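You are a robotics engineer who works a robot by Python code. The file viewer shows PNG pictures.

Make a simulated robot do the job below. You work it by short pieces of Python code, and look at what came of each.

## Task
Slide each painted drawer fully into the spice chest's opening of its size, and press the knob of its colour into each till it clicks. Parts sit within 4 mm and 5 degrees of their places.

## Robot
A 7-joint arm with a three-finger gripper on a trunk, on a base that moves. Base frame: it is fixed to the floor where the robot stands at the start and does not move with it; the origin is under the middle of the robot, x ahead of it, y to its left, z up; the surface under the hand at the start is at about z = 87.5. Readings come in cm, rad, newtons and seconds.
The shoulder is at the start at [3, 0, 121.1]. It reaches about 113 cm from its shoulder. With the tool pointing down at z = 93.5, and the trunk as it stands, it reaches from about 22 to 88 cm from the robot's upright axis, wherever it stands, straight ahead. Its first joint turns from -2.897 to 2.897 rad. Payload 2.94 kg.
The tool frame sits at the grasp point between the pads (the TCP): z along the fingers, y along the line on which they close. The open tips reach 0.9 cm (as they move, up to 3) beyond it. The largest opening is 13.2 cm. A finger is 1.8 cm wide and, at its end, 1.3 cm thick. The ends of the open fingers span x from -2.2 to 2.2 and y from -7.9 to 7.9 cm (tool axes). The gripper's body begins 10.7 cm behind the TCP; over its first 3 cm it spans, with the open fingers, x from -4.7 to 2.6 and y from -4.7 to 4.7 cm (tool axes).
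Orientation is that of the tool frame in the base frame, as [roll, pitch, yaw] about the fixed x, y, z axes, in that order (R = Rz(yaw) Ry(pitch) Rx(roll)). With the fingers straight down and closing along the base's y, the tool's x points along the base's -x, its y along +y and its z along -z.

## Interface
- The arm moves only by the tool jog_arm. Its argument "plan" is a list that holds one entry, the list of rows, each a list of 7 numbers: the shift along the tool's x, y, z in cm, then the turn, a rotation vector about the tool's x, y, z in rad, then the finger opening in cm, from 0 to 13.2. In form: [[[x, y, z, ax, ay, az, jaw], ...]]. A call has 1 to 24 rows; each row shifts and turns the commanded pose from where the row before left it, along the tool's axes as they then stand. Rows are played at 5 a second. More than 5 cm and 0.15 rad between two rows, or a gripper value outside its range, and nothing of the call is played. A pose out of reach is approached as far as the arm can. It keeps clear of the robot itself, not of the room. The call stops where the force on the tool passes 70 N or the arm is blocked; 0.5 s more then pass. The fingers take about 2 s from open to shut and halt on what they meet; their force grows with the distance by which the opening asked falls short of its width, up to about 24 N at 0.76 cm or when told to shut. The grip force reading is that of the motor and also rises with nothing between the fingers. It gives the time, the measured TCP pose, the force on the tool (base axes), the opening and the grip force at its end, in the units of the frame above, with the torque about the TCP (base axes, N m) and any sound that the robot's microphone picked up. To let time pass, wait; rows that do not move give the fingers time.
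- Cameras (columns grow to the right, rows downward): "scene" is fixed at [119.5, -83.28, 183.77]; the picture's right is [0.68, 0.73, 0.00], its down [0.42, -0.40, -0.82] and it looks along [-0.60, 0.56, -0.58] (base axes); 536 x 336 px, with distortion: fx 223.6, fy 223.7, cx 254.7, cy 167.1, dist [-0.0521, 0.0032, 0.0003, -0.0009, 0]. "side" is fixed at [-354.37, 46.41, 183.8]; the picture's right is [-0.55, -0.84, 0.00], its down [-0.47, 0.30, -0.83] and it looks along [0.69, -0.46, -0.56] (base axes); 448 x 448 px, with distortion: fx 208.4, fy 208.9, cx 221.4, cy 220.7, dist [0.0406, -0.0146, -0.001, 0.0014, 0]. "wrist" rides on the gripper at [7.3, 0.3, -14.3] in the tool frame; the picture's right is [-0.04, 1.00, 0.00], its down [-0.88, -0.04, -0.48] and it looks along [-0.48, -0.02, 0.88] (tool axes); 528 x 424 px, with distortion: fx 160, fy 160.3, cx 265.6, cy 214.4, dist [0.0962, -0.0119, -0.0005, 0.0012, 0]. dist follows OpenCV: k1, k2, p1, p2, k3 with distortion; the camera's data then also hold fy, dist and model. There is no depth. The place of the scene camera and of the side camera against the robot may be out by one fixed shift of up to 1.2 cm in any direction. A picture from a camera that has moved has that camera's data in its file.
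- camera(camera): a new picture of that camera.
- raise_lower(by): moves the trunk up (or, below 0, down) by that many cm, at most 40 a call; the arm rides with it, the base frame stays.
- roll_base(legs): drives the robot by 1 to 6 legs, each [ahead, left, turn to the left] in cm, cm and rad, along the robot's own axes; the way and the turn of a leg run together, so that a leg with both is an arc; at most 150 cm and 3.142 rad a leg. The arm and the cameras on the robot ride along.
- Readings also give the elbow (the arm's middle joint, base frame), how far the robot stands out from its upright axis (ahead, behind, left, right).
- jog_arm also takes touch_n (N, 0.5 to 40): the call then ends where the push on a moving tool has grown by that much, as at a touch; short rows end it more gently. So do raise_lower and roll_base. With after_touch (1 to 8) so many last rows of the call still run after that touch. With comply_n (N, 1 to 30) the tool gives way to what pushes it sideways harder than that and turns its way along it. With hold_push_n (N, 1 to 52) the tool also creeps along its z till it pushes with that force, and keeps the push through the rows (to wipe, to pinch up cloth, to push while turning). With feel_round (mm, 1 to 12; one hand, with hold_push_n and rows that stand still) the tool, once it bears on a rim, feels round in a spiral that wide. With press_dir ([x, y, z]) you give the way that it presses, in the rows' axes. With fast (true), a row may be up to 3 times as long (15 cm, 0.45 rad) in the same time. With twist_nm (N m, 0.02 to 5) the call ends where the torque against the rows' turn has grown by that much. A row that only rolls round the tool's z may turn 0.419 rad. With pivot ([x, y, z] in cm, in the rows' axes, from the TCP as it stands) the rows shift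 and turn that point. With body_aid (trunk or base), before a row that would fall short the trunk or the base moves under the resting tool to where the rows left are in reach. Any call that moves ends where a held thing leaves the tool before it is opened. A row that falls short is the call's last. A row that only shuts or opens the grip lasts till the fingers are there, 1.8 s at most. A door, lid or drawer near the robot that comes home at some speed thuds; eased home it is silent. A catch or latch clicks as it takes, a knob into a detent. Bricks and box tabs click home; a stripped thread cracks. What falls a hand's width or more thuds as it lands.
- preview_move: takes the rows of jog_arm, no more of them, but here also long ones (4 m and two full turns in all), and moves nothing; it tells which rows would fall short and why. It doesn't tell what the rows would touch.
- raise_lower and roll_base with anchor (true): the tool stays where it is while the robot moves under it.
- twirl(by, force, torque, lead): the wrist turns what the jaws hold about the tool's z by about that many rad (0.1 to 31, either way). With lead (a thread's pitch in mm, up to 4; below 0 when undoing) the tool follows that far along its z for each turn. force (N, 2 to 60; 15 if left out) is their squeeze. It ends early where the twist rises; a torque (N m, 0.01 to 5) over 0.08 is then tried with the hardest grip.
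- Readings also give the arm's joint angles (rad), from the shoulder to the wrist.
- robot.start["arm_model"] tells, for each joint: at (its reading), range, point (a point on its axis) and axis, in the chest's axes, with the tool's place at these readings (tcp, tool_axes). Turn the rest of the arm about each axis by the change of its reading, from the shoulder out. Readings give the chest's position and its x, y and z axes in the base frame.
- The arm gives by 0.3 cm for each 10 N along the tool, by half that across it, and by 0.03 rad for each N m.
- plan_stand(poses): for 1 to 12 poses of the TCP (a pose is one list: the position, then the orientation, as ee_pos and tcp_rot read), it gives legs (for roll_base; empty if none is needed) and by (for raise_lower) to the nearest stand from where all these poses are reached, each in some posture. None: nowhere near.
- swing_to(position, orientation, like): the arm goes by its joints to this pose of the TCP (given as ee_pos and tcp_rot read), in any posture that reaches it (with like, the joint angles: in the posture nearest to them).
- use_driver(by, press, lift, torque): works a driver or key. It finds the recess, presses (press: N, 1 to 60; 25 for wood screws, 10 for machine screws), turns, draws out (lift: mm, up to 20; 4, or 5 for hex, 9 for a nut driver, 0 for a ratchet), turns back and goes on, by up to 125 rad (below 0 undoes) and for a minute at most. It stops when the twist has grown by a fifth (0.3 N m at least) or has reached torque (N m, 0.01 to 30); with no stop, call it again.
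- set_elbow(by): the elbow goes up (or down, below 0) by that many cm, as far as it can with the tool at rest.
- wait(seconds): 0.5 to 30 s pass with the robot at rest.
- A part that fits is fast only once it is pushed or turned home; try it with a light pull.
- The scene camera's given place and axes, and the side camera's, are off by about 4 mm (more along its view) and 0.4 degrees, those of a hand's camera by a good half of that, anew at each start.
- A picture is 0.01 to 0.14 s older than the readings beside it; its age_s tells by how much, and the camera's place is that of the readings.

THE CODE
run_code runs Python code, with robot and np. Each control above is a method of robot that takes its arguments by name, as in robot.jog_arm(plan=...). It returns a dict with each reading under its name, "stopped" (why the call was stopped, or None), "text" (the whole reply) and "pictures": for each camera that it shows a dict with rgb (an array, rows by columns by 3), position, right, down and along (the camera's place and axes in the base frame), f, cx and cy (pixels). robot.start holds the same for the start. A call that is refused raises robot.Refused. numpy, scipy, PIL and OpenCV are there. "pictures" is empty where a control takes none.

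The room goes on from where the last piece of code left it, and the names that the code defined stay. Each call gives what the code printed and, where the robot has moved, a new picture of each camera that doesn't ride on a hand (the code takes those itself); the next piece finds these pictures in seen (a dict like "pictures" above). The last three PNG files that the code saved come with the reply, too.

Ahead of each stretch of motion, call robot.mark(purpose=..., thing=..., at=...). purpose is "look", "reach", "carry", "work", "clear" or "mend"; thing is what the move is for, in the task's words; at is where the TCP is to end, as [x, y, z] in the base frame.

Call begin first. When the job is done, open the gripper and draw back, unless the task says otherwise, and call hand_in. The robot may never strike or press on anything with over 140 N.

Request:
begin()

```text
The code runs in /workdir/runs/start0.
time_s: 0.0
ee_pos: [44.52, 25.07, 129.94]
tcp_rot: [-3.141, -0.002, -3.141]
wrist_force: [0.5, 0.6, 0.4]
ft_torque: [0.01, -0.02, -0.01]
grip_width: 13.22
gripper_force: 0.1
joint angles: [-0.541, -0.03, 0.195, 1.693, 0.0, 1.279, 0.541]
elbow: [9.1, 3.46, 164.83]
trunk travel left (down, up): [-27.5, 26.5]
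robot x, y, heading: [0.04, 0.43, -0.003]
stands out: [50.3, 27.0, 33.9, 27.0]
chest position: [0.27, 0.22, 121.01]
chest axes: [[1.0, 0.0, -0.003], [0.0, 1.0, -0.0024], [0.003, 0.0024, 1.0]]
at 0 s; pictures: scene, side
```

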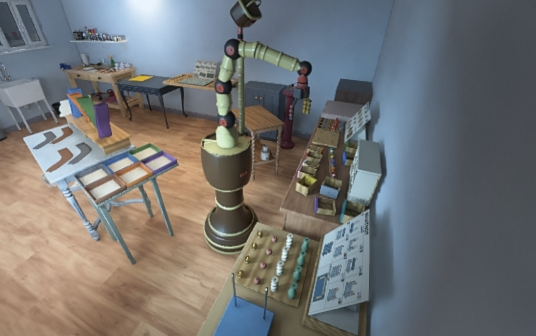

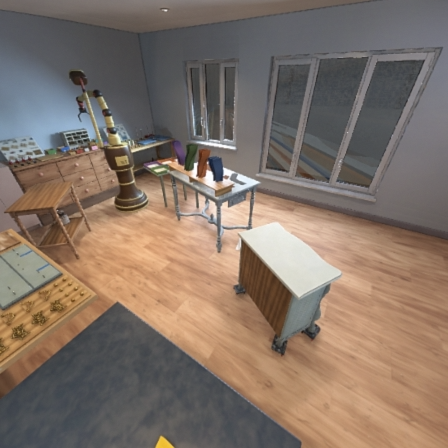

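```python
from PIL import Image
import cv2
print(robot.start.keys())
print(robot.start['arm_model'])
r=robot.camera(camera='wrist')
print(r['text'])
p=r['pictures']['wrist']
print({k:v for k,v in p.items() if k!='rgb'})
def save(im,name,s=2,crop=None):
    a=im['rgb'] if isinstance(im,dict) else im
    if crop: a=a[crop[1]:crop[3],crop[0]:crop[2]]
    a=cv2.resize(np.ascontiguousarray(a),None,fx=s,fy=s,interpolation=cv2.INTER_CUBIC)
    Image.fromarray(a).save(name)
save(p,'w0.png',2.5)
W0=p
S0=robot.start['pictures']['scene']
save(S0,'s0.png',7,(270,90,400,240))
save(robot.start['pictures']['side'],'d0.png',7,(0,90,170,220))
```

```text
dict_keys(['stopped', 'text', 'time_s', 'ee_pos', 'tcp_rot', 'wrist_force', 'ft_torque', 'grip_width', 'gripper_force', 'joint angles', 'elbow', 'trunk travel left (down, up)', 'robot x, y, heading', 'stands out', 'chest position', 'chest axes', 'pictures', 'arm_model'])
{'at': [-0.54088, -0.02932, 0.19513, 1.69314, 0.00017, 1.2802, 0.54088], 'range': [[-2.86234, 2.86234], [-1.46608, 2.05949], [-0.45379, 1.65806], [0.03491, 2.56563], [-2.86234, 2.86234], [-2.00713, 2.00713], [-3.00197, 3.00197]], 'point': [[2.69, -0.25, -17.68], [2.64, -0.3, 0.11], [2.01, -0.69, 22.46], [8.63, 3.27, 43.86], [20.5, 10.4, 44.14], [43.59, 24.27, 36.27], [43.63, 24.3, 29.27]], 'axis': [[0.003, 0.0024, -1.0], [-0.5148, 0.8573, 0.0006], [-0.5148, 0.8573, 0.0006], [-0.5148, 0.8573, 0.0006], [0.8228, 0.4943, -0.2805], [-0.5148, 0.8573, 0.0007], [0.005, 0.0038, -1.0]], 'slides': [False, False, False, False, False, False, False], 'tcp': [43.73, 24.38, 9.47], 'tool_axes': [[-1.0, 0.0, -0.005], [0.0, 1.0, 0.0038], [0.005, 0.0038, -1.0]]}
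taken
{'position': array([ 37.18,  25.41, 144.32]), 'right': array([ 0.0428,  0.9991, -0.0021]), 'down': array([ 0.8792, -0.0366,  0.475 ]), 'along': array([ 0.4744, -0.0222, -0.88  ]), 'f': 160.0, 'cx': 265.6, 'cy': 214.4, 'fy': 160.3, 'dist': array([ 0.0962, -0.0119, -0.0005,  0.0012,  0.    ]), 'model': 'radial', 'age_s': 0.026}
at 0 s; pictures: w0.png, s0.png, d0.png
```

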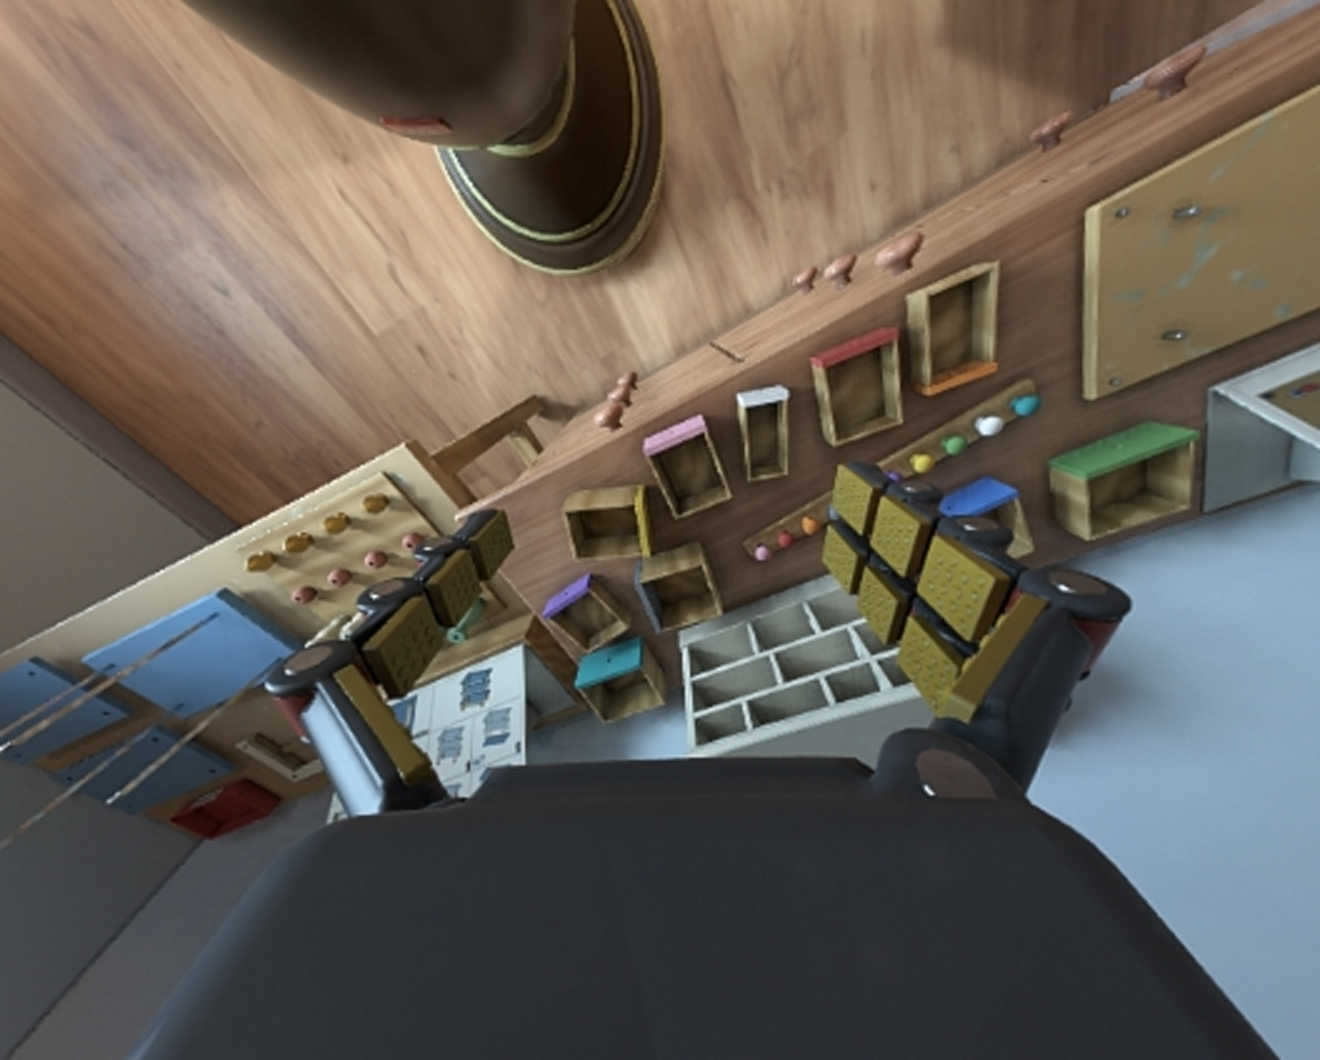

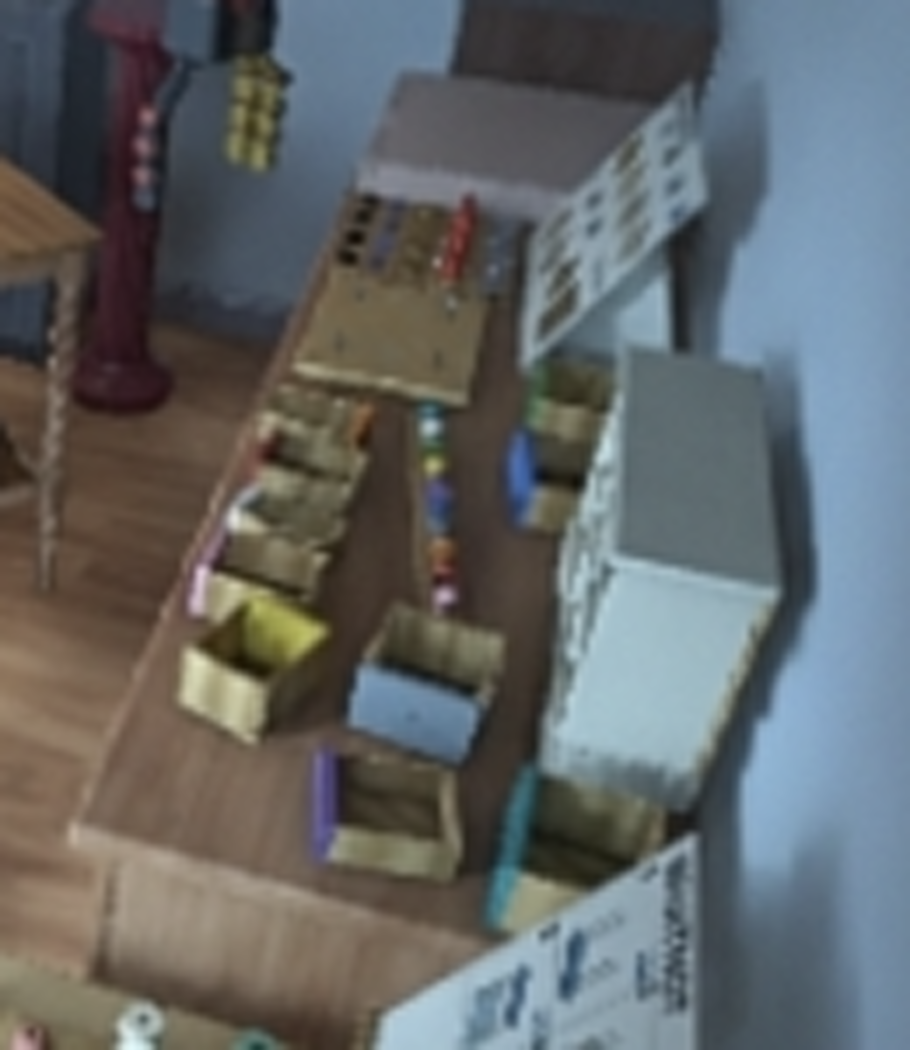

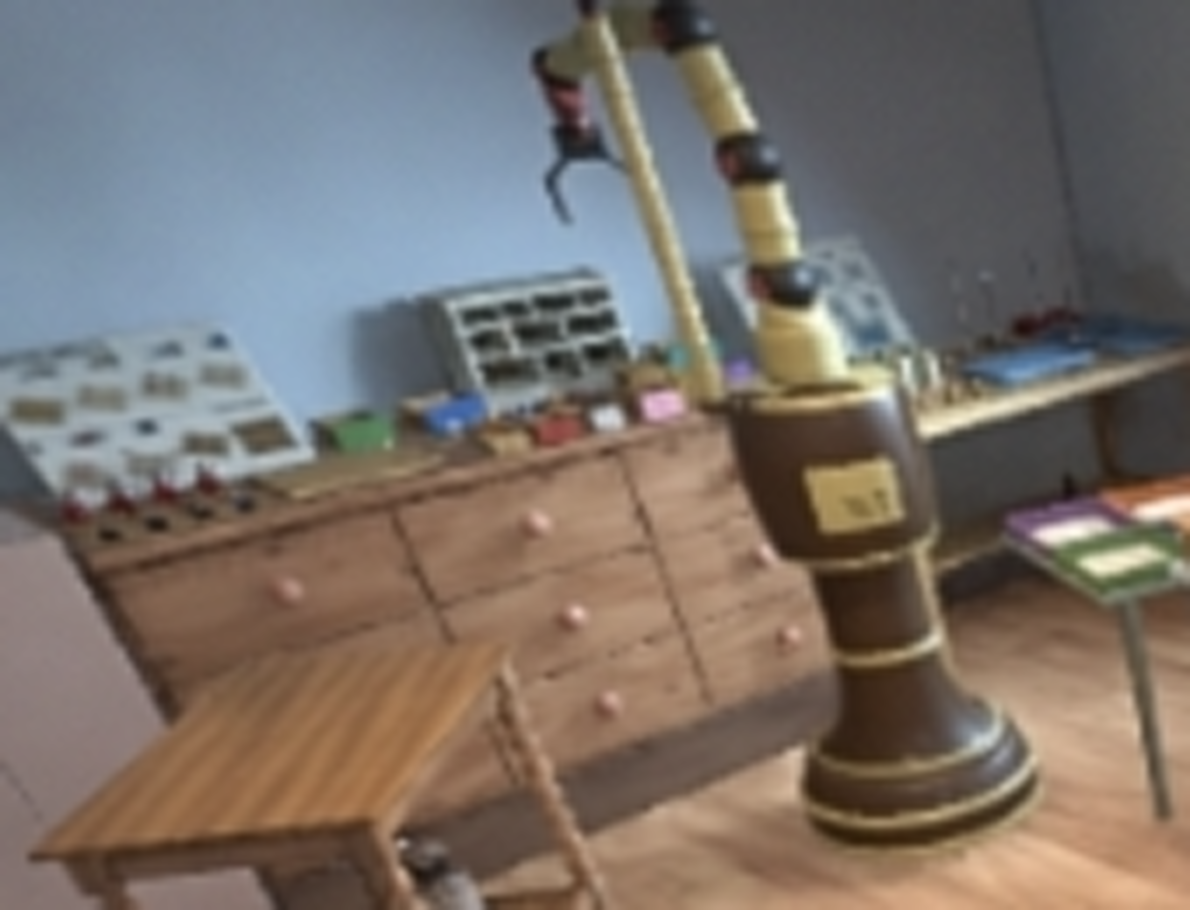

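```python
from scipy.spatial.transform import Rotation as Rot
def camK(c):
    return np.array([[c['f'],0,c['cx']],[0,c.get('fy',c['f']),c['cy']],[0,0,1.]])
def camR(c):
    M=np.array([c['right'],c['down'],c['along']],float)
    u,_,vt=np.linalg.svd(M); return u@vt
def proj(c,P):
    P=np.asarray(P,float); sh=P.shape[:-1]
    Q=(P.reshape(-1,3)-c['position'])@camR(c).T
    x=Q[:,0]/Q[:,2]; y=Q[:,1]/Q[:,2]
    k1,k2,p1,p2,k3=c['dist']; r2=x*x+y*y
    rad=1+k1*r2+k2*r2*r2+k3*r2**3
    xd=x*rad+2*p1*x*y+p2*(r2+2*x*x); yd=y*rad+p1*(r2+2*y*y)+2*p2*x*y
    uv=np.stack([c['f']*xd+c['cx'],c.get('fy',c['f'])*yd+c['cy']],-1)
    bad=(Q[:,2]<=0)|(r2>5.5)
    uv[bad]=-1e4
    return uv.reshape(sh+(2,))
def ray(c,uv):
    uv=np.asarray(uv,float).reshape(-1,1,2)
    n=cv2.undistortPointsIter(uv,camK(c),np.array(c['dist'],float),None,None,(3,100,1e-9)).reshape(-1,2)
    d=np.c_[n,np.ones(len(n))]@camR(c)
    return d/np.linalg.norm(d,axis=1,keepdims=True)
def onz(c,uv,z):
    d=ray(c,uv); t=(z-c['position'][2])/d[:,2]
    return c['position']+d*t[:,None]
def onplane(c,uv,p0,n):
    d=ray(c,uv); t=((np.array(p0)-c['position'])@np.array(n))/(d@np.array(n))
    return c['position']+d*t[:,None]
def tri(obs):
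    A=np.zeros((3,3));b=np.zeros(3)
    for c,uv in obs:
        d=ray(c,uv)[0];M=np.eye(3)-np.outer(d,d);A+=M;b+=M@c['position']
    X=np.linalg.solve(A,b)
    return X,[np.round(proj(c,X)-np.array(uv),2) for c,uv in obs]
def warp(c,o,ex,ey,rx,ry,ppc=20,grid=5,name=None):
    # picture of the plane o+a*ex+b*ey, a to the right, b upward
    a=np.arange(rx[0],rx[1],1/ppc); b=np.arange(ry[1],ry[0],-1/ppc)
    A,B=np.meshgrid(a,b)
    P=np.array(o,float)+A[...,None]*np.array(ex,float)+B[...,None]*np.array(ey,float)
    uv=proj(c,P).astype(np.float32)
    im=cv2.remap(c['rgb'],uv[...,0],uv[...,1],cv2.INTER_CUBIC)
    if grid:
        ov=im.copy()
        for v in np.arange(np.ceil(rx[0]/grid)*grid,rx[1],grid):
            x=int(round((v-rx[0])*ppc)); cv2.line(ov,(x,0),(x,im.shape[0]),(0,255,255),1)
        for v in np.arange(np.ceil(ry[0]/grid)*grid,ry[1],grid):
            y=int(round((ry[1]-v)*ppc)); cv2.line(ov,(0,y),(im.shape[1],y),(0,255,255),1)
        im=cv2.addWeighted(ov,0.3,im,0.7,0)
        for v in np.arange(np.ceil(rx[0]/grid)*grid,rx[1],grid):
            x=int(round((v-rx[0])*ppc)); cv2.putText(im,'%g'%v,(x+2,12),0,0.45,(255,255,0),1)
        for v in np.arange(np.ceil(ry[0]/grid)*grid,ry[1],grid):
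            y=int(round((ry[1]-v)*ppc)); cv2.putText(im,'%g'%v,(2,y-2),0,0.45,(255,255,0),1)
    if name: Image.fromarray(im).save(name)
    return im
def zoom(c,box,s,name,step=10,gain=1.0,pts=None,lines=None):
    a=c['rgb'] if isinstance(c,dict) else c
    x0,y0,x1,y1=box
    U,V=np.meshgrid(x0+np.arange(int((x1-x0)*s))/s,y0+np.arange(int((y1-y0)*s))/s)
    im=cv2.remap(a,U.astype(np.float32),V.astype(np.float32),cv2.INTER_CUBIC)
    if gain!=1: im=(255*(im/255.)**(1/gain)).astype(np.uint8)
    if step:
        for v in range(int(np.ceil(x0/step)*step),int(x1),step):
            x=int((v-x0)*s); cv2.line(im,(x,0),(x,8),(0,255,255),1); cv2.putText(im,str(v),(x+2,20),0,0.4,(255,255,0),1)
        for v in range(int(np.ceil(y0/step)*step),int(y1),step):
            y=int((v-y0)*s); cv2.line(im,(0,y),(8,y),(0,255,255),1); cv2.putText(im,str(v),(10,y+4),0,0.4,(255,255,0),1)
    if lines is not None:
        for L in lines:
            q=((np.asarray(L)-[x0,y0])*s)
            if np.abs(q).max()<2e4: cv2.polylines(im,[np.round(q*16).astype(np.int32)],False,(255,0,255),1,cv2.LINE_AA,4)
    if pts is not None:
        for u in pts:
            cv2.drawMarker(im,(int(round((u[0]-x0)*s)),int(round((u[1]-y0)*s))),(255,0,0),cv2.MARKER_CROSS,10,1)
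    if name: Image.fromarray(im).save(name)
    return im
# average several frames to cut noise
def shot(cam='wrist',n=6):
    ps=[robot.camera(camera=cam)['pictures'][cam] for i in range(n)]
    c=dict(ps[-1]); c['rgb']=np.clip(np.mean([q['rgb'].astype(float) for q in ps],0)+.5,0,255).astype(np.uint8)
    c['sd']=np.std([q['rgb'].astype(float) for q in ps],0).mean()
    return c
W0=shot(); print(W0['sd'])
S0=shot('scene'); print(S0['sd'],{k:v for k,v in S0.items() if k!='rgb'})
D0=shot('side')
zoom(W0,(205,140,385,310),7,'a.png',gain=1.3)
zoom(W0,(310,90,490,240),7,'b.png',gain=1.3)
warp(W0,[0,0,87.5],[0,-1,0],[1,0,0],(-110,30),(15,110),9,10,'c.png');
```

```text
5.2977891982666545
0.6631807330218625 {'position': array([119.5 , -83.28, 183.77]), 'right': array([0.6841, 0.7294, 0.    ]), 'down': array([ 0.4213, -0.3951, -0.8163]), 'along': array([-0.5954,  0.5585, -0.5776]), 'f': 223.6, 'cx': 254.7, 'cy': 167.1, 'fy': 223.7, 'dist': array([-0.0521,  0.0032,  0.0003, -0.0009,  0.    ]), 'model': 'radial', 'age_s': 0.075, 'sd': np.float64(0.6631807330218625)}
at 0 s; pictures: a.png, b.png, c.png
```

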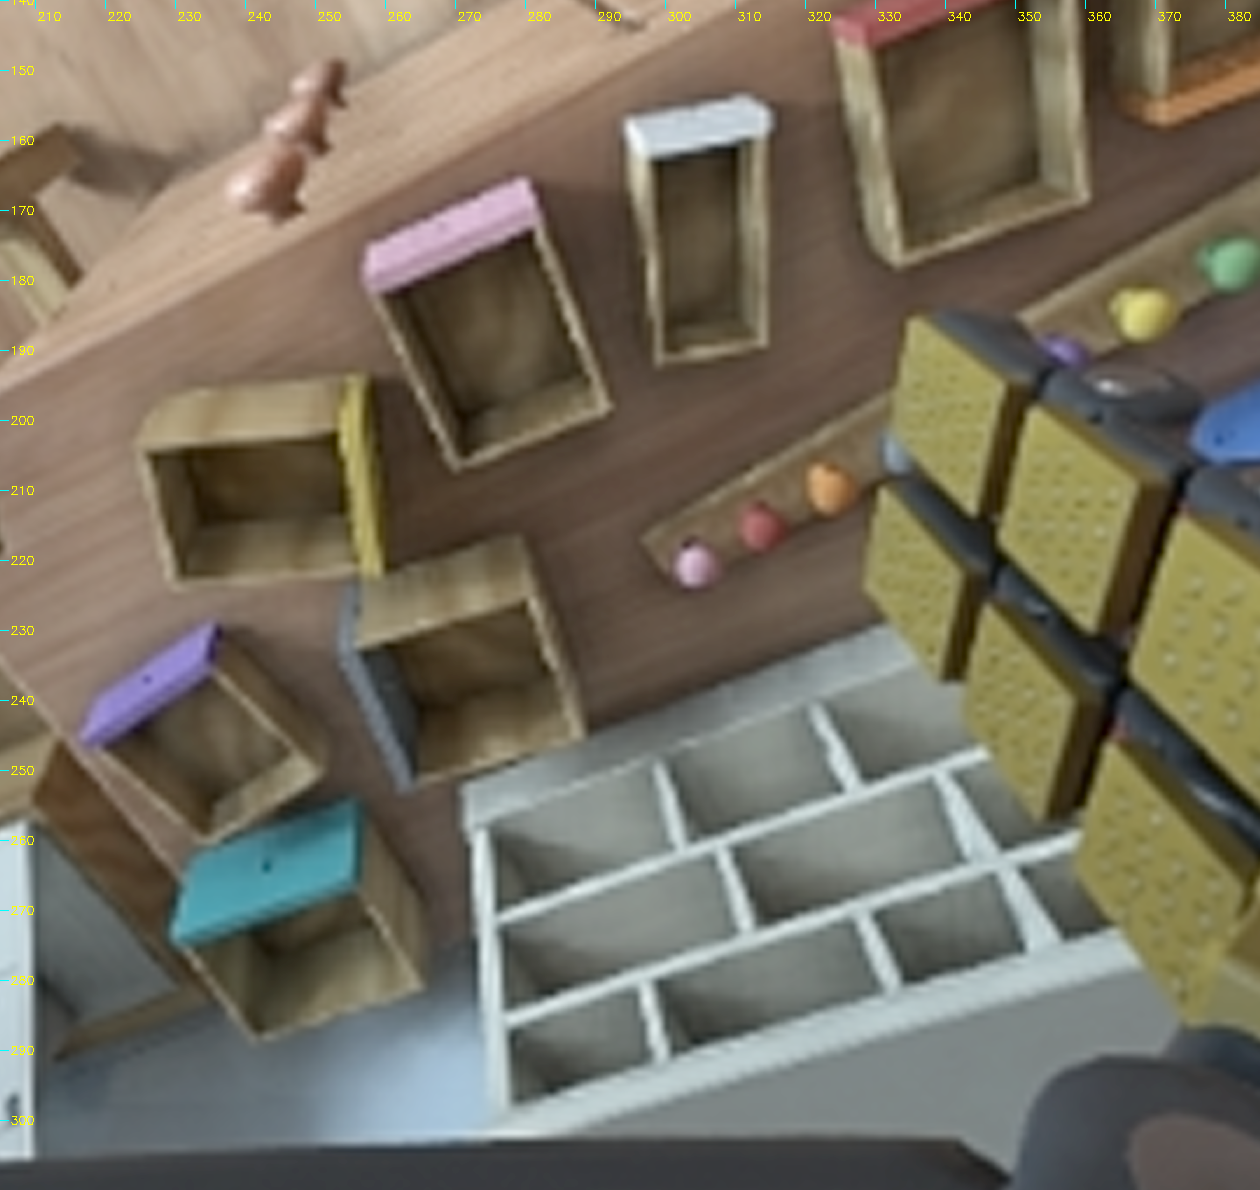

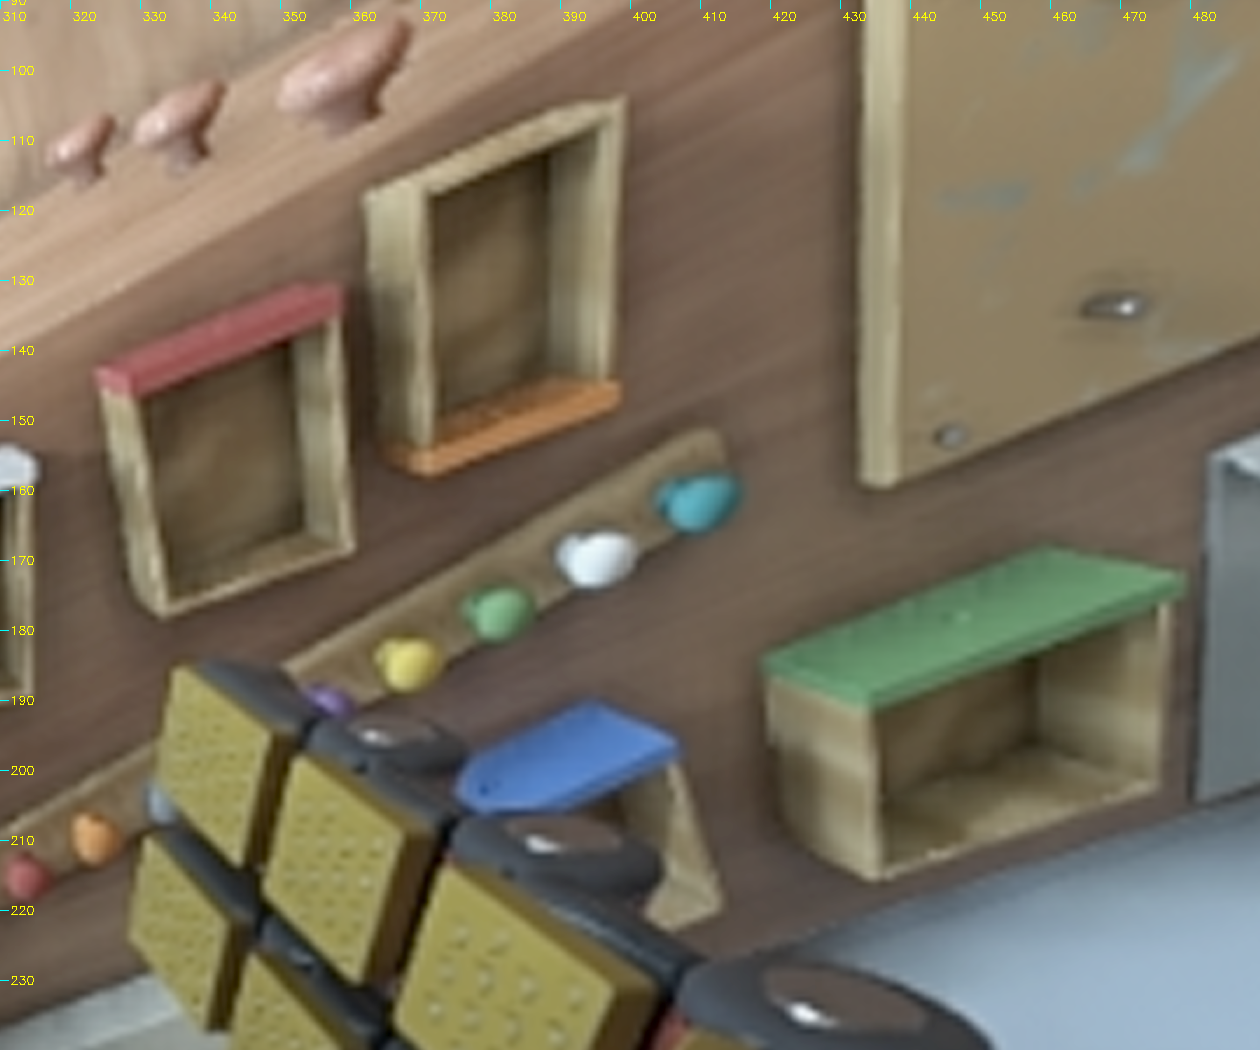

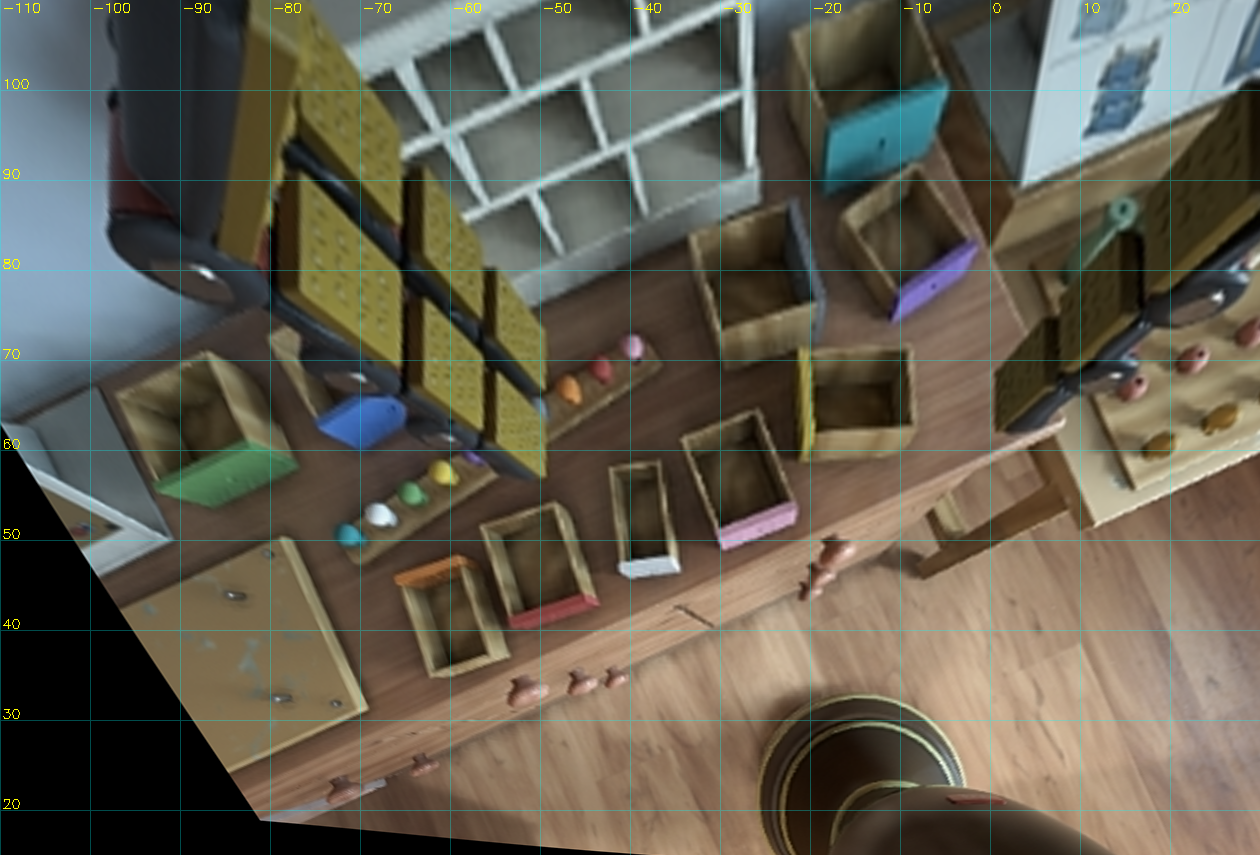

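```python
W0=shot(n=24)
def z2(o,s,*pts): return np.array(o)+np.array(pts,float)/s
# horizontal lines on chest -> yaw
def lineyaw(c,a,b):
    d=ray(c,[a,b]); n=np.cross(d[0],d[1]); t=np.cross(n,[0,0,1]); 
    if t[1]<0:t=-t
    return np.degrees(np.arctan2(-t[0],t[1]))
for a,b in [((462,785),(880,627)),((500,918),(985,753)),((508,1020),(1078,838)),((512,1103),(1120,932))]:
    q=z2((205,140),7,a,b); print(lineyaw(W0,*q))
print(onz(W0,z2((205,140),7,(462,785),(880,627)),87.5))
zoom(S0,(315,130,395,230),11,'a.png',gain=1.3)
zoom(D0,(40,120,110,165),16,'b.png',gain=1.3)
th=np.radians(23); U=np.array([np.cos(th),np.sin(th),0]); V=np.array([-np.sin(th),np.cos(th),0]); Z=np.array([0,0,1.])
c0=onz(W0,z2((205,140),7,(462,785)),87.5)[0]; print(c0@U,c0@V)
warp(W0,U*(c0@U),-V,Z,(-28,15),(84,118),28,5,'c.png');
```

```text
24.418919542820984
24.299064087146764
24.605098265550172
23.236434893132273
[[87.57424942 25.61009571 87.5       ]
 [76.1297444  50.81723864 87.5       ]]
90.61918322994431 -10.643767907479157
at 0 s; pictures: a.png, b.png, c.png
```

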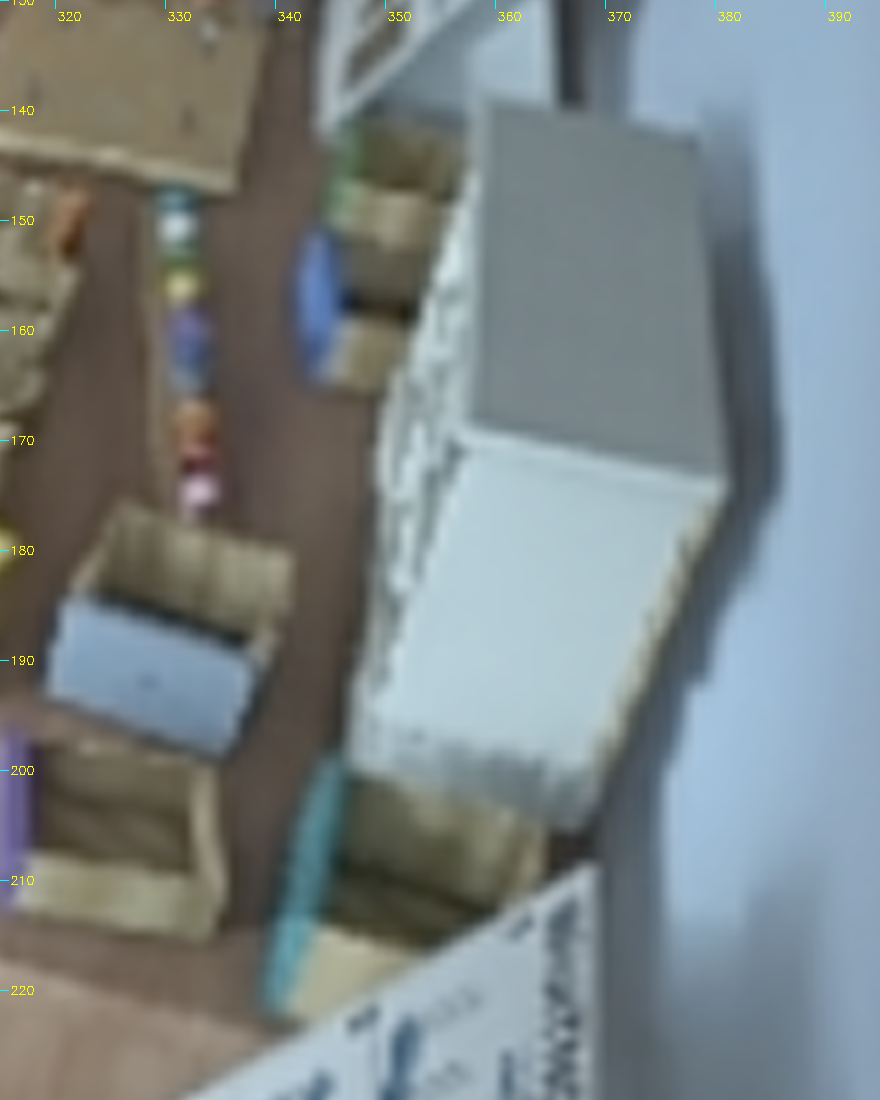

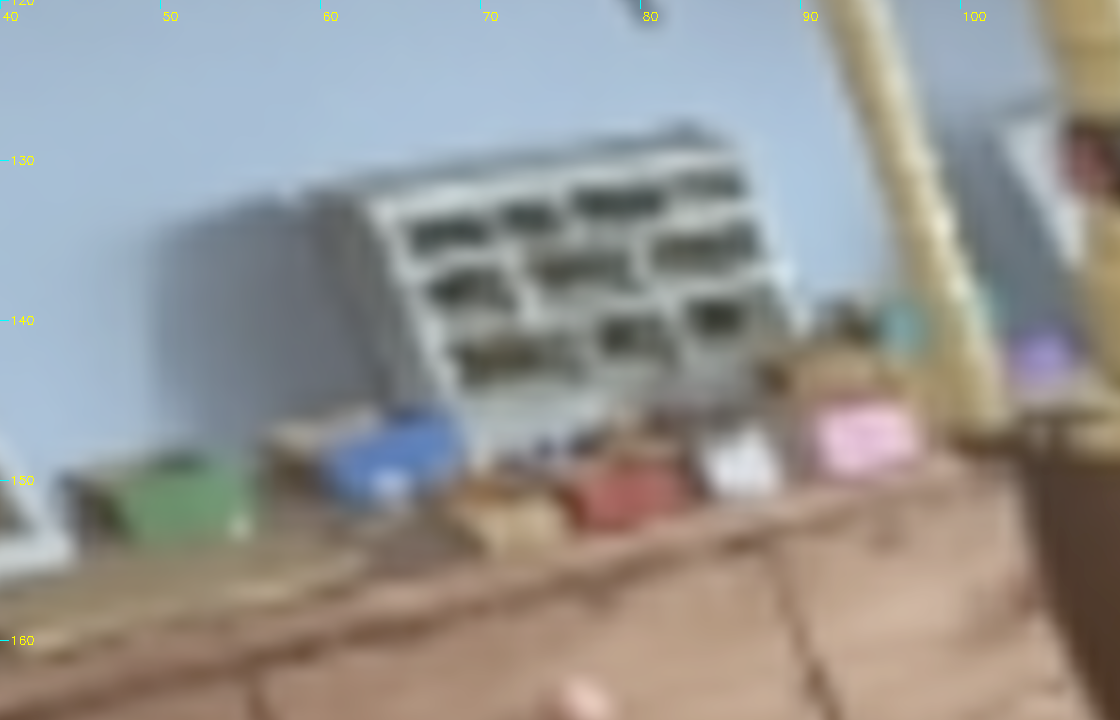

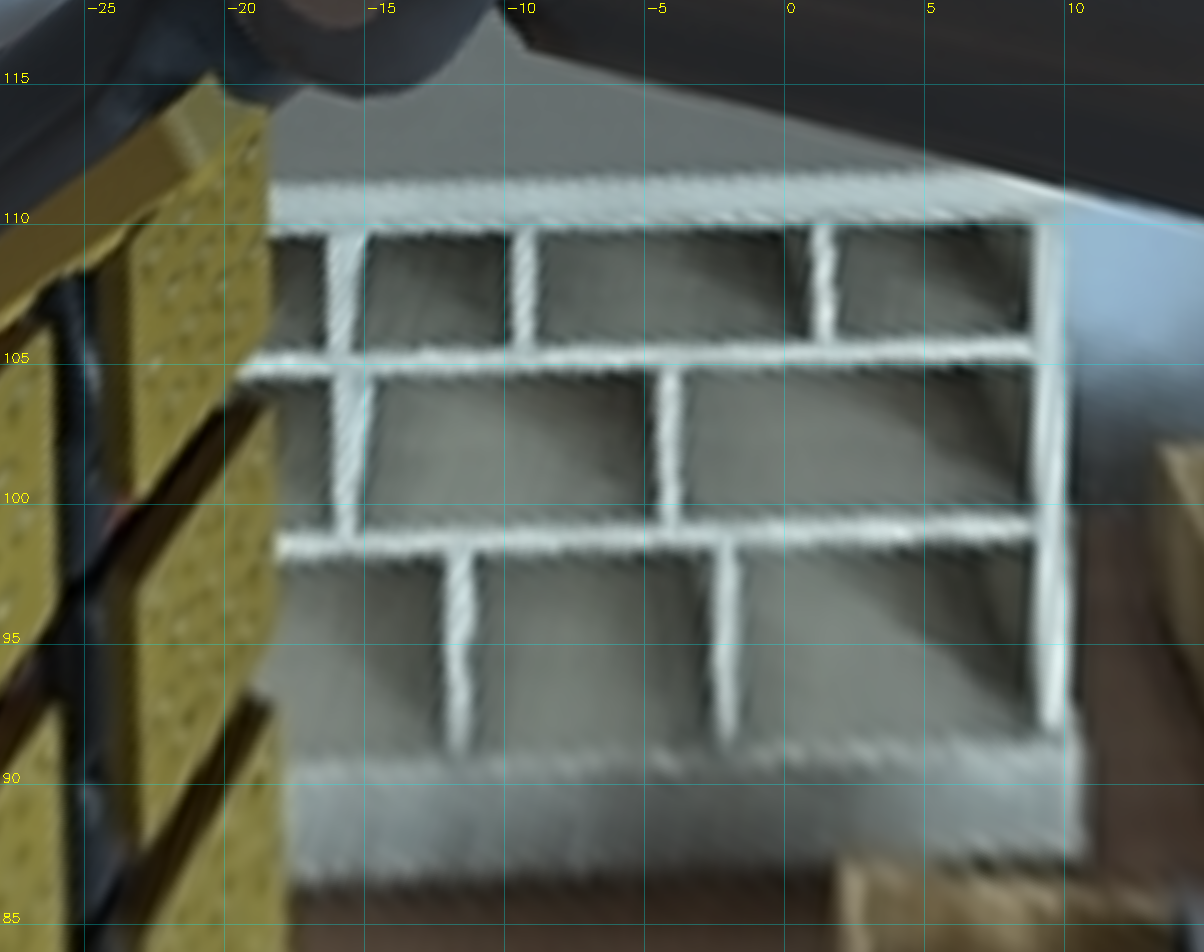

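```python
th=np.radians(24.4); U=np.array([np.cos(th),np.sin(th),0]); V=np.array([-np.sin(th),np.cos(th),0])
B=np.array([U,V,Z])  # base->bench
ZT=87.5
# rim corners: front-outer a,b ; back-outer c,d (going round); one bottom corner for the height
A_=(205,140);B_=(310,90)
picks={
 'pink':(A_,[(366,275),(535,203),(612,410),(457,471)],None),
 'white':(A_,[(637,138),(771,116),(768,347),(657,366)],None),
 'red':(B_,[(128,378),(342,290),(356,552),(164,616)],None),
 'orange':(B_,[(622,405),(430,478),(418,180),(628,95)],None),
 'yellow':(A_,[(362,420),(380,575),(175,592),(138,445)],None),
 'grey':(A_,[(398,790),(338,655),(533,592),(587,738)],None),
 'purple':(A_,[(80,738),(212,655),(325,775),(210,845)],None),
 'teal':(A_,[(172,938),(358,878),(425,990),(257,1043)],None),
 'green':(B_,[(868,695),(1186,575),(1160,788),(878,882)],None)}
H={'pink':4.4,'white':4.4,'red':4.4,'orange':5.5,'yellow':6.8,'grey':6.8,'purple':4.4,'teal':6.8,'green':5.5}
for k,(o,p_,_) in picks.items():
    for h in (4.4,5.6,6.8):
        P=onz(W0,z2(o,7,*p_),ZT+h)@B.T
        print(k,h,np.round(P.mean(0),1),'front w %.1f back w %.1f d %.1f %.1f'%tuple(np.linalg.norm(P[i]-P[j]) for i,j in((0,1),(2,3),(1,2),(0,3))),'yaw %.0f'%np.degrees(np.arctan2(*(P[2]+P[3]-P[0]-P[1])[[1,0]])))
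warp(W0,[0,0,93],-V,U,(-50,35),(48,106),15,5,'c.png');
warp(S0,[0,0,93],-V,U,(-50,35),(48,106),15,5,'b.png');
for k,(uw,us) in {'pinkknob':(z2(A_,7,(696,567)),z2((315,130),11,(200,492))),'yel':(z2(A_,7,(1145,315)),z2((315,130),11,(181,286))),'white':(z2(B_,7,(600,560)),z2((315,130),11,(178,226))),'chest':(z2(A_,7,(495,1133)),z2((315,130),11,(456,430)))}.items():
    X,e=tri([(W0,uw[0]),(S0,us[0])]); print(k,np.round(B@X,1),e)
```

```text
pink 4.4 [62.4  2.3 91.9] front w 8.5 back w 8.4 d 11.1 11.2 yaw -3
pink 5.6 [62.   2.4 93.1] front w 8.3 back w 8.3 d 10.8 10.9 yaw -3
pink 6.8 [61.6  2.6 94.3] front w 8.1 back w 8.1 d 10.6 10.7 yaw -3
white 4.4 [62.7 13.2 91.9] front w 5.8 back w 5.3 d 10.6 10.8 yaw -17
white 5.6 [62.2 13.  93.1] front w 5.6 back w 5.2 d 10.4 10.6 yaw -17
white 6.8 [61.8 12.9 94.3] front w 5.5 back w 5.1 d 10.1 10.3 yaw -17
red 4.4 [62.7 25.3 91.9] front w 8.2 back w 8.1 d 10.8 10.6 yaw -7
red 5.6 [62.3 24.9 93.1] front w 8.0 back w 7.9 d 10.6 10.4 yaw -7
red 6.8 [61.9 24.5 94.3] front w 7.8 back w 7.8 d 10.3 10.2 yaw -7
orange 4.4 [61.5 35.9 91.9] front w 7.0 back w 6.8 d 11.4 11.1 yaw 175
orange 5.6 [61.1 35.3 93.1] front w 6.8 back w 6.6 d 11.2 10.9 yaw 175
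orange 6.8 [60.7 34.6 94.3] front w 6.7 back w 6.5 d 10.9 10.6 yaw 175
yellow 4.4 [ 65.2 -12.4  91.9] front w 9.2 back w 8.9 d 11.3 11.5 yaw -111
yellow 5.6 [ 64.7 -11.9  93.1] front w 9.0 back w 8.7 d 11.1 11.3 yaw -111
yellow 6.8 [ 64.2 -11.5  94.3] front w 8.8 back w 8.5 d 10.8 11.0 yaw -111
grey 4.4 [80.9 -8.3 91.9] front w 10.4 back w 10.7 d 11.7 11.9 yaw 84
grey 5.6 [80.  -7.9 93.1] front w 10.2 back w 10.5 d 11.4 11.6 yaw 84
grey 6.8 [79.2 -7.5 94.3] front w 10.0 back w 10.2 d 11.1 11.4 yaw 84
purple 4.4 [ 77.9 -23.8  91.9] front w 10.1 back w 9.2 d 10.6 10.9 yaw 10
purple 5.6 [ 77.1 -23.   93.1] front w 9.8 back w 9.0 d 10.4 10.6 yaw 10
purple 6.8 [ 76.3 -22.3  94.3] front w 9.6 back w 8.8 d 10.1 10.4 yaw 10
teal 4.4 [ 95.7 -27.4  91.9] front w 13.3 back w 12.7 d 11.0 11.2 yaw -2
teal 5.6 [ 94.5 -26.6  93.1] front w 13.0 back w 12.4 d 10.7 10.9 yaw -2
teal 6.8 [ 93.3 -25.8  94.3] front w 12.7 back w 12.1 d 10.5 10.7 yaw -2
green 4.4 [90.9 52.  91.9] front w 10.7 back w 10.4 d 10.9 10.9 yaw -0
green 5.6 [89.8 51.  93.1] front w 10.4 back w 10.1 d 10.6 10.6 yaw -0
green 6.8 [88.8 50.  94.3] front w 10.2 back w 9.9 d 10.4 10.4 yaw -0
pinkknob [78.1  6.6 92.3] [array([-0.52, -0.54]), array([ 0.38, -0.17])]
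yel [74.1 29.2 93.2] [array([-0.47, -0.37]), array([ 0.21, -0.12])]
white [72.8 36.6 93.5] [array([-0.15, -0.1 ]), array([ 0.06, -0.03])]
chest [ 88.8 -11.4 112. ] [array([-0.33, -0.5 ]), array([ 0.25, -0.18])]
at 0 s; pictures: c.png, b.png
```

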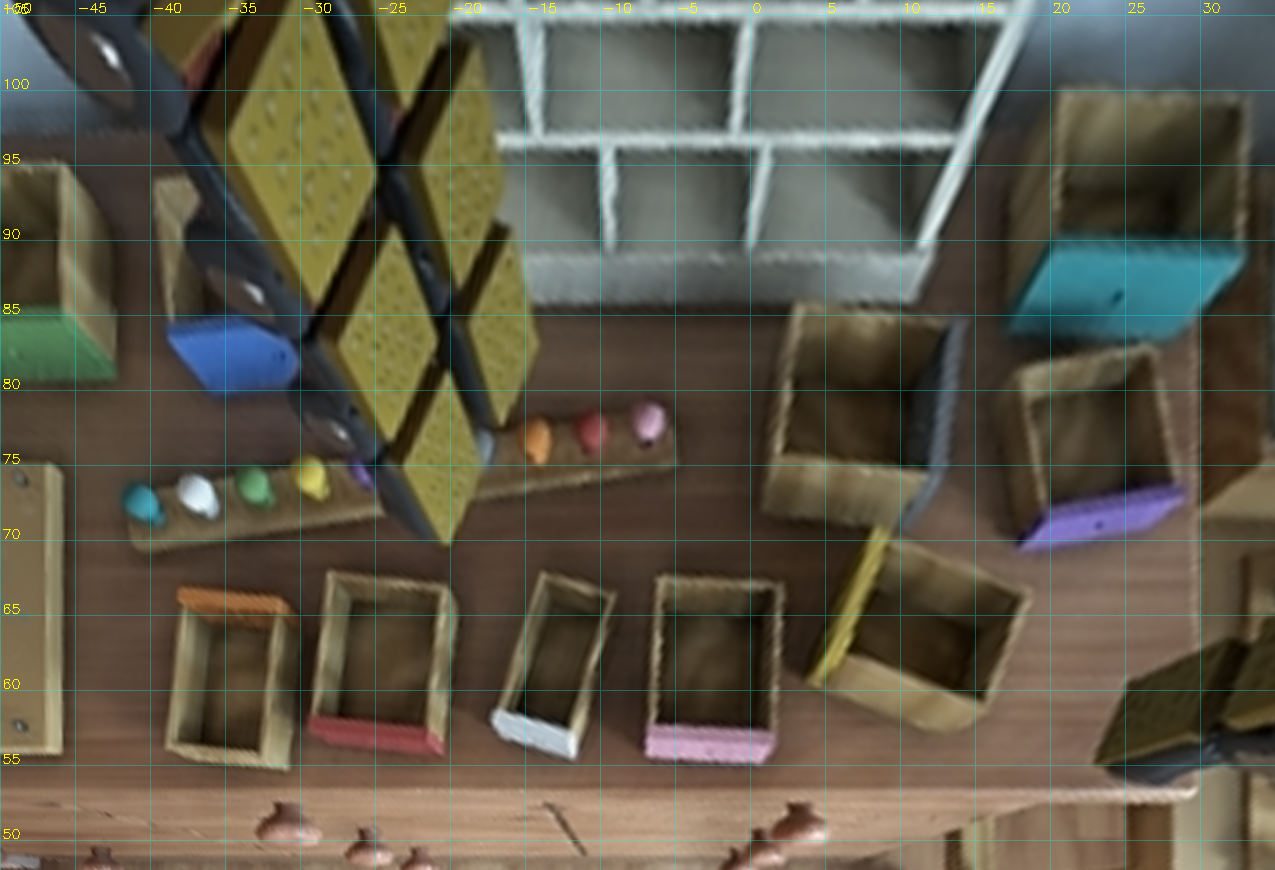

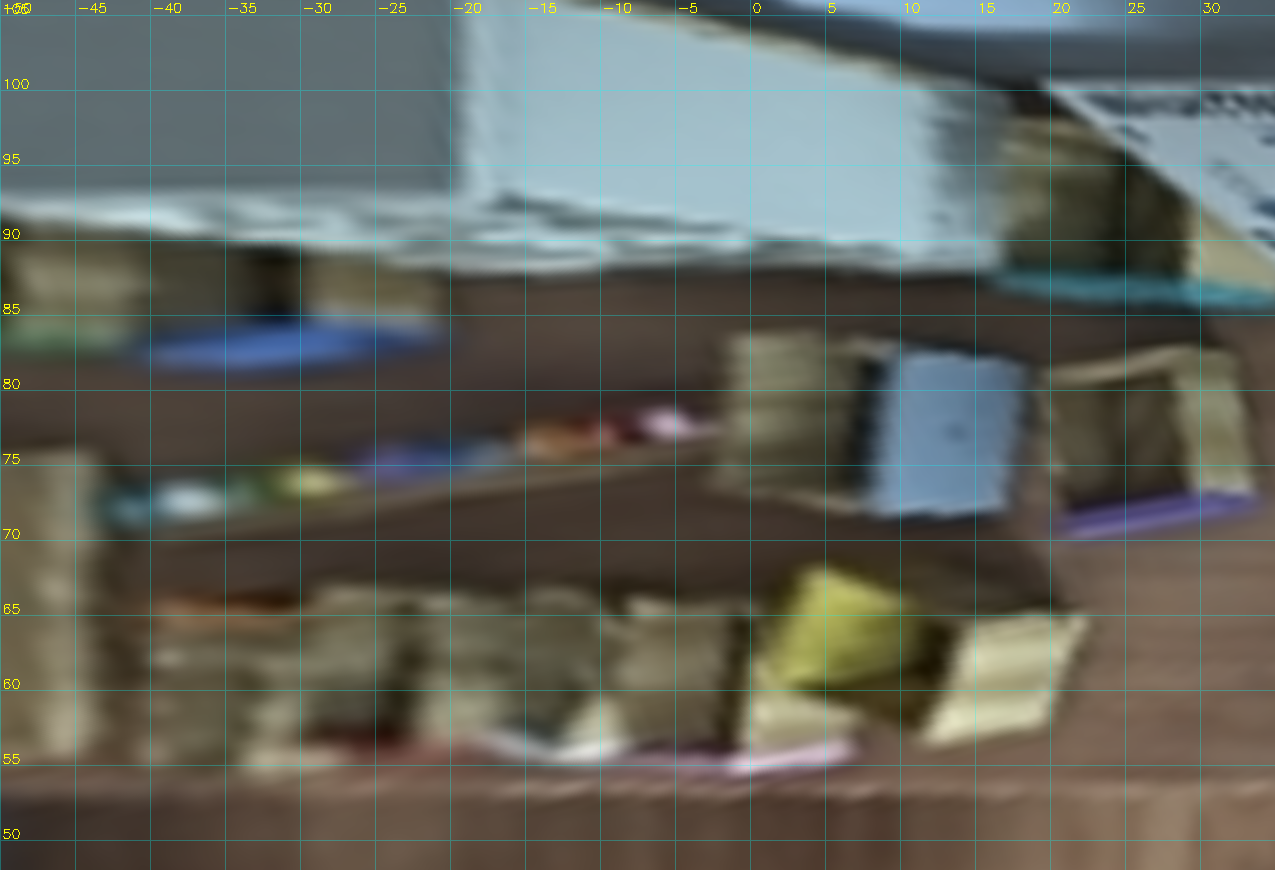

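```python
def Rof(r): return Rot.from_euler('xyz',r['tcp_rot']).as_matrix()
st=robot.start
R0=Rof(st); p0=np.array(st['ee_pos'])
print(st['ee_pos'],st['tcp_rot'],st['joint angles'])
def tocam(c,p,R):
    d=dict(c); d['position']=R.T@(c['position']-p)
    for k in('right','down','along'): d[k]=R.T@c[k]
    return d
WT=tocam(W0,p0,R0); print({k:WT[k] for k in('position','right','down','along')})
warp(WT,[0,6.6,0],[1,0,0],[0,0,-1],(-8,8),(-4,12),40,1,'a.png')
warp(WT,[0,-6.6,0],[1,0,0],[0,0,-1],(-8,8),(-4,12),40,1,'b.png')
zoom(S0,(270,50,330,125),12,'c.png',gain=1.3);
```

```text
[44.52, 25.07, 129.94] [-3.141, -0.002, -3.141] [-0.541, -0.03, 0.195, 1.693, 0.0, 1.279, 0.541]
{'position': array([  7.36854251,   0.33583632, -14.36549321]), 'right': array([-0.04339623,  0.99907548,  0.00142111]), 'down': array([-0.8782264 , -0.0374036 , -0.47673532]), 'along': array([-0.47614581, -0.02196018,  0.87906264])}
at 0 s; pictures: a.png, b.png, c.png
```

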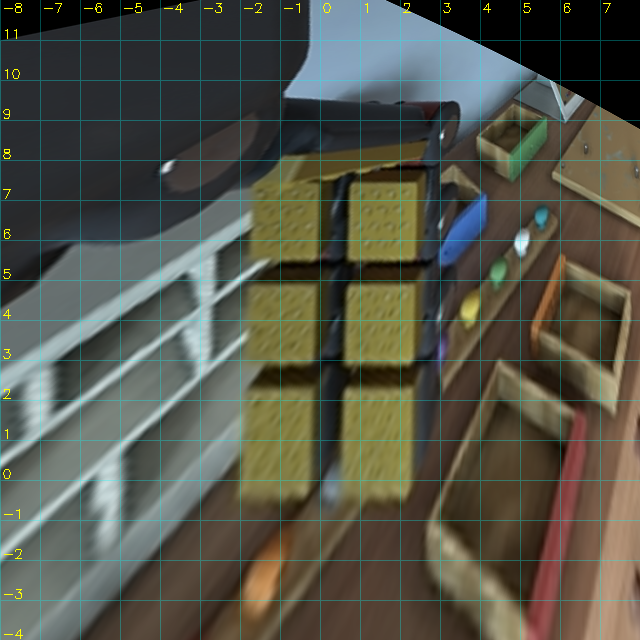

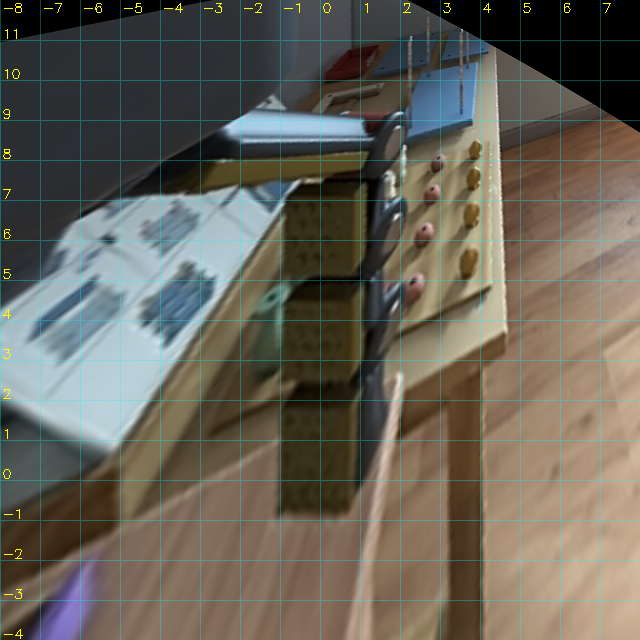

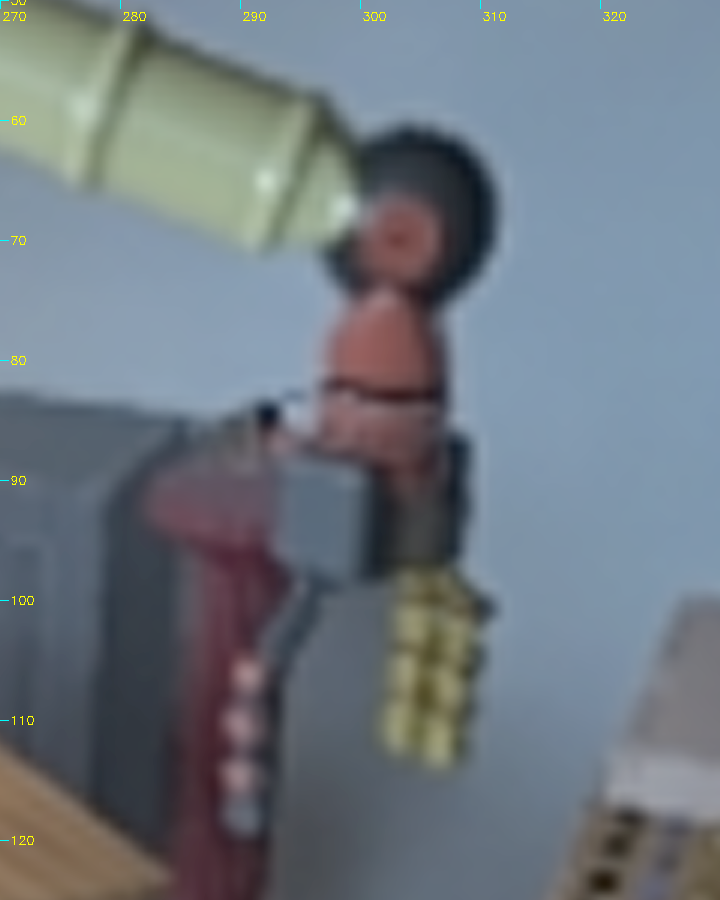

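```python
AM=robot.start['arm_model']
def fk(q,chest_p,chest_R,allpts=False):
    T=np.eye(4); pts=[]
    for i in range(7):
        a=np.array(AM['axis'][i]);a=a/np.linalg.norm(a);pt=np.array(AM['point'][i])
        pts.append(chest_p+chest_R@(T[:3,:3]@pt+T[:3,3]))
        Ri=Rot.from_rotvec(a*(q[i]-AM['at'][i])).as_matrix()
        Ti=np.eye(4);Ti[:3,:3]=Ri;Ti[:3,3]=pt-Ri@pt;T=T@Ti
    p=chest_p+chest_R@(T[:3,:3]@np.array(AM['tcp'])+T[:3,3]); R=chest_R@T[:3,:3]@np.array(AM['tool_axes']).T
    return (p,R,np.array(pts)) if allpts else (p,R)
print(fk(st['joint angles'],np.array(st['chest position']),np.array(st['chest axes']).T))
def Rz(a): return Rot.from_euler('z',a,degrees=True).as_matrix()
def Ry(a): return Rot.from_euler('y',a,degrees=True).as_matrix()
def Rx(a): return Rot.from_euler('x',a,degrees=True).as_matrix()
RD=np.array([[0,-1,0],[-1,0,0],[0,0,-1.]]).T  # bench axes: x=-v,y=-u,z=down (thumb towards +u)
def pose(pb,Rb): return list(B.T@np.array(pb,float))+list(Rot.from_matrix(B.T@Rb).as_euler('xyz'))
P=[pose([88.3,-25.6,95.5],RD),pose([84.7,51,94],RD),pose([57,2.5,93],RD),pose([85,20,110],RD),pose([83,-5,99],RD)]
print(robot.plan_stand(poses=P))
warp(S0,[0,0,0],-V,U,(-120,100),(-80,100),5,20,'a.png')
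zoom(S0,(190,90,320,270),5,'b.png',step=20);
```

```text
(array([ 44.05551153,  24.64062668, 130.33509505]), array([[-1.00000929e+00, -4.02501258e-05,  3.92678847e-03],
       [-5.71530654e-05,  1.00000730e+00,  2.36773721e-03],
       [-3.92690070e-03,  2.36755020e-03, -1.00001659e+00]]))
{'stopped': None, 'text': 'legs: [[22.5, 15.0, 0.0]]\nby: 0.0', 'legs': [[22.5, 15.0, 0.0]], 'by': 0.0, 'pictures': {}}
at 0 s; pictures: scene, side, a.png, b.png
```

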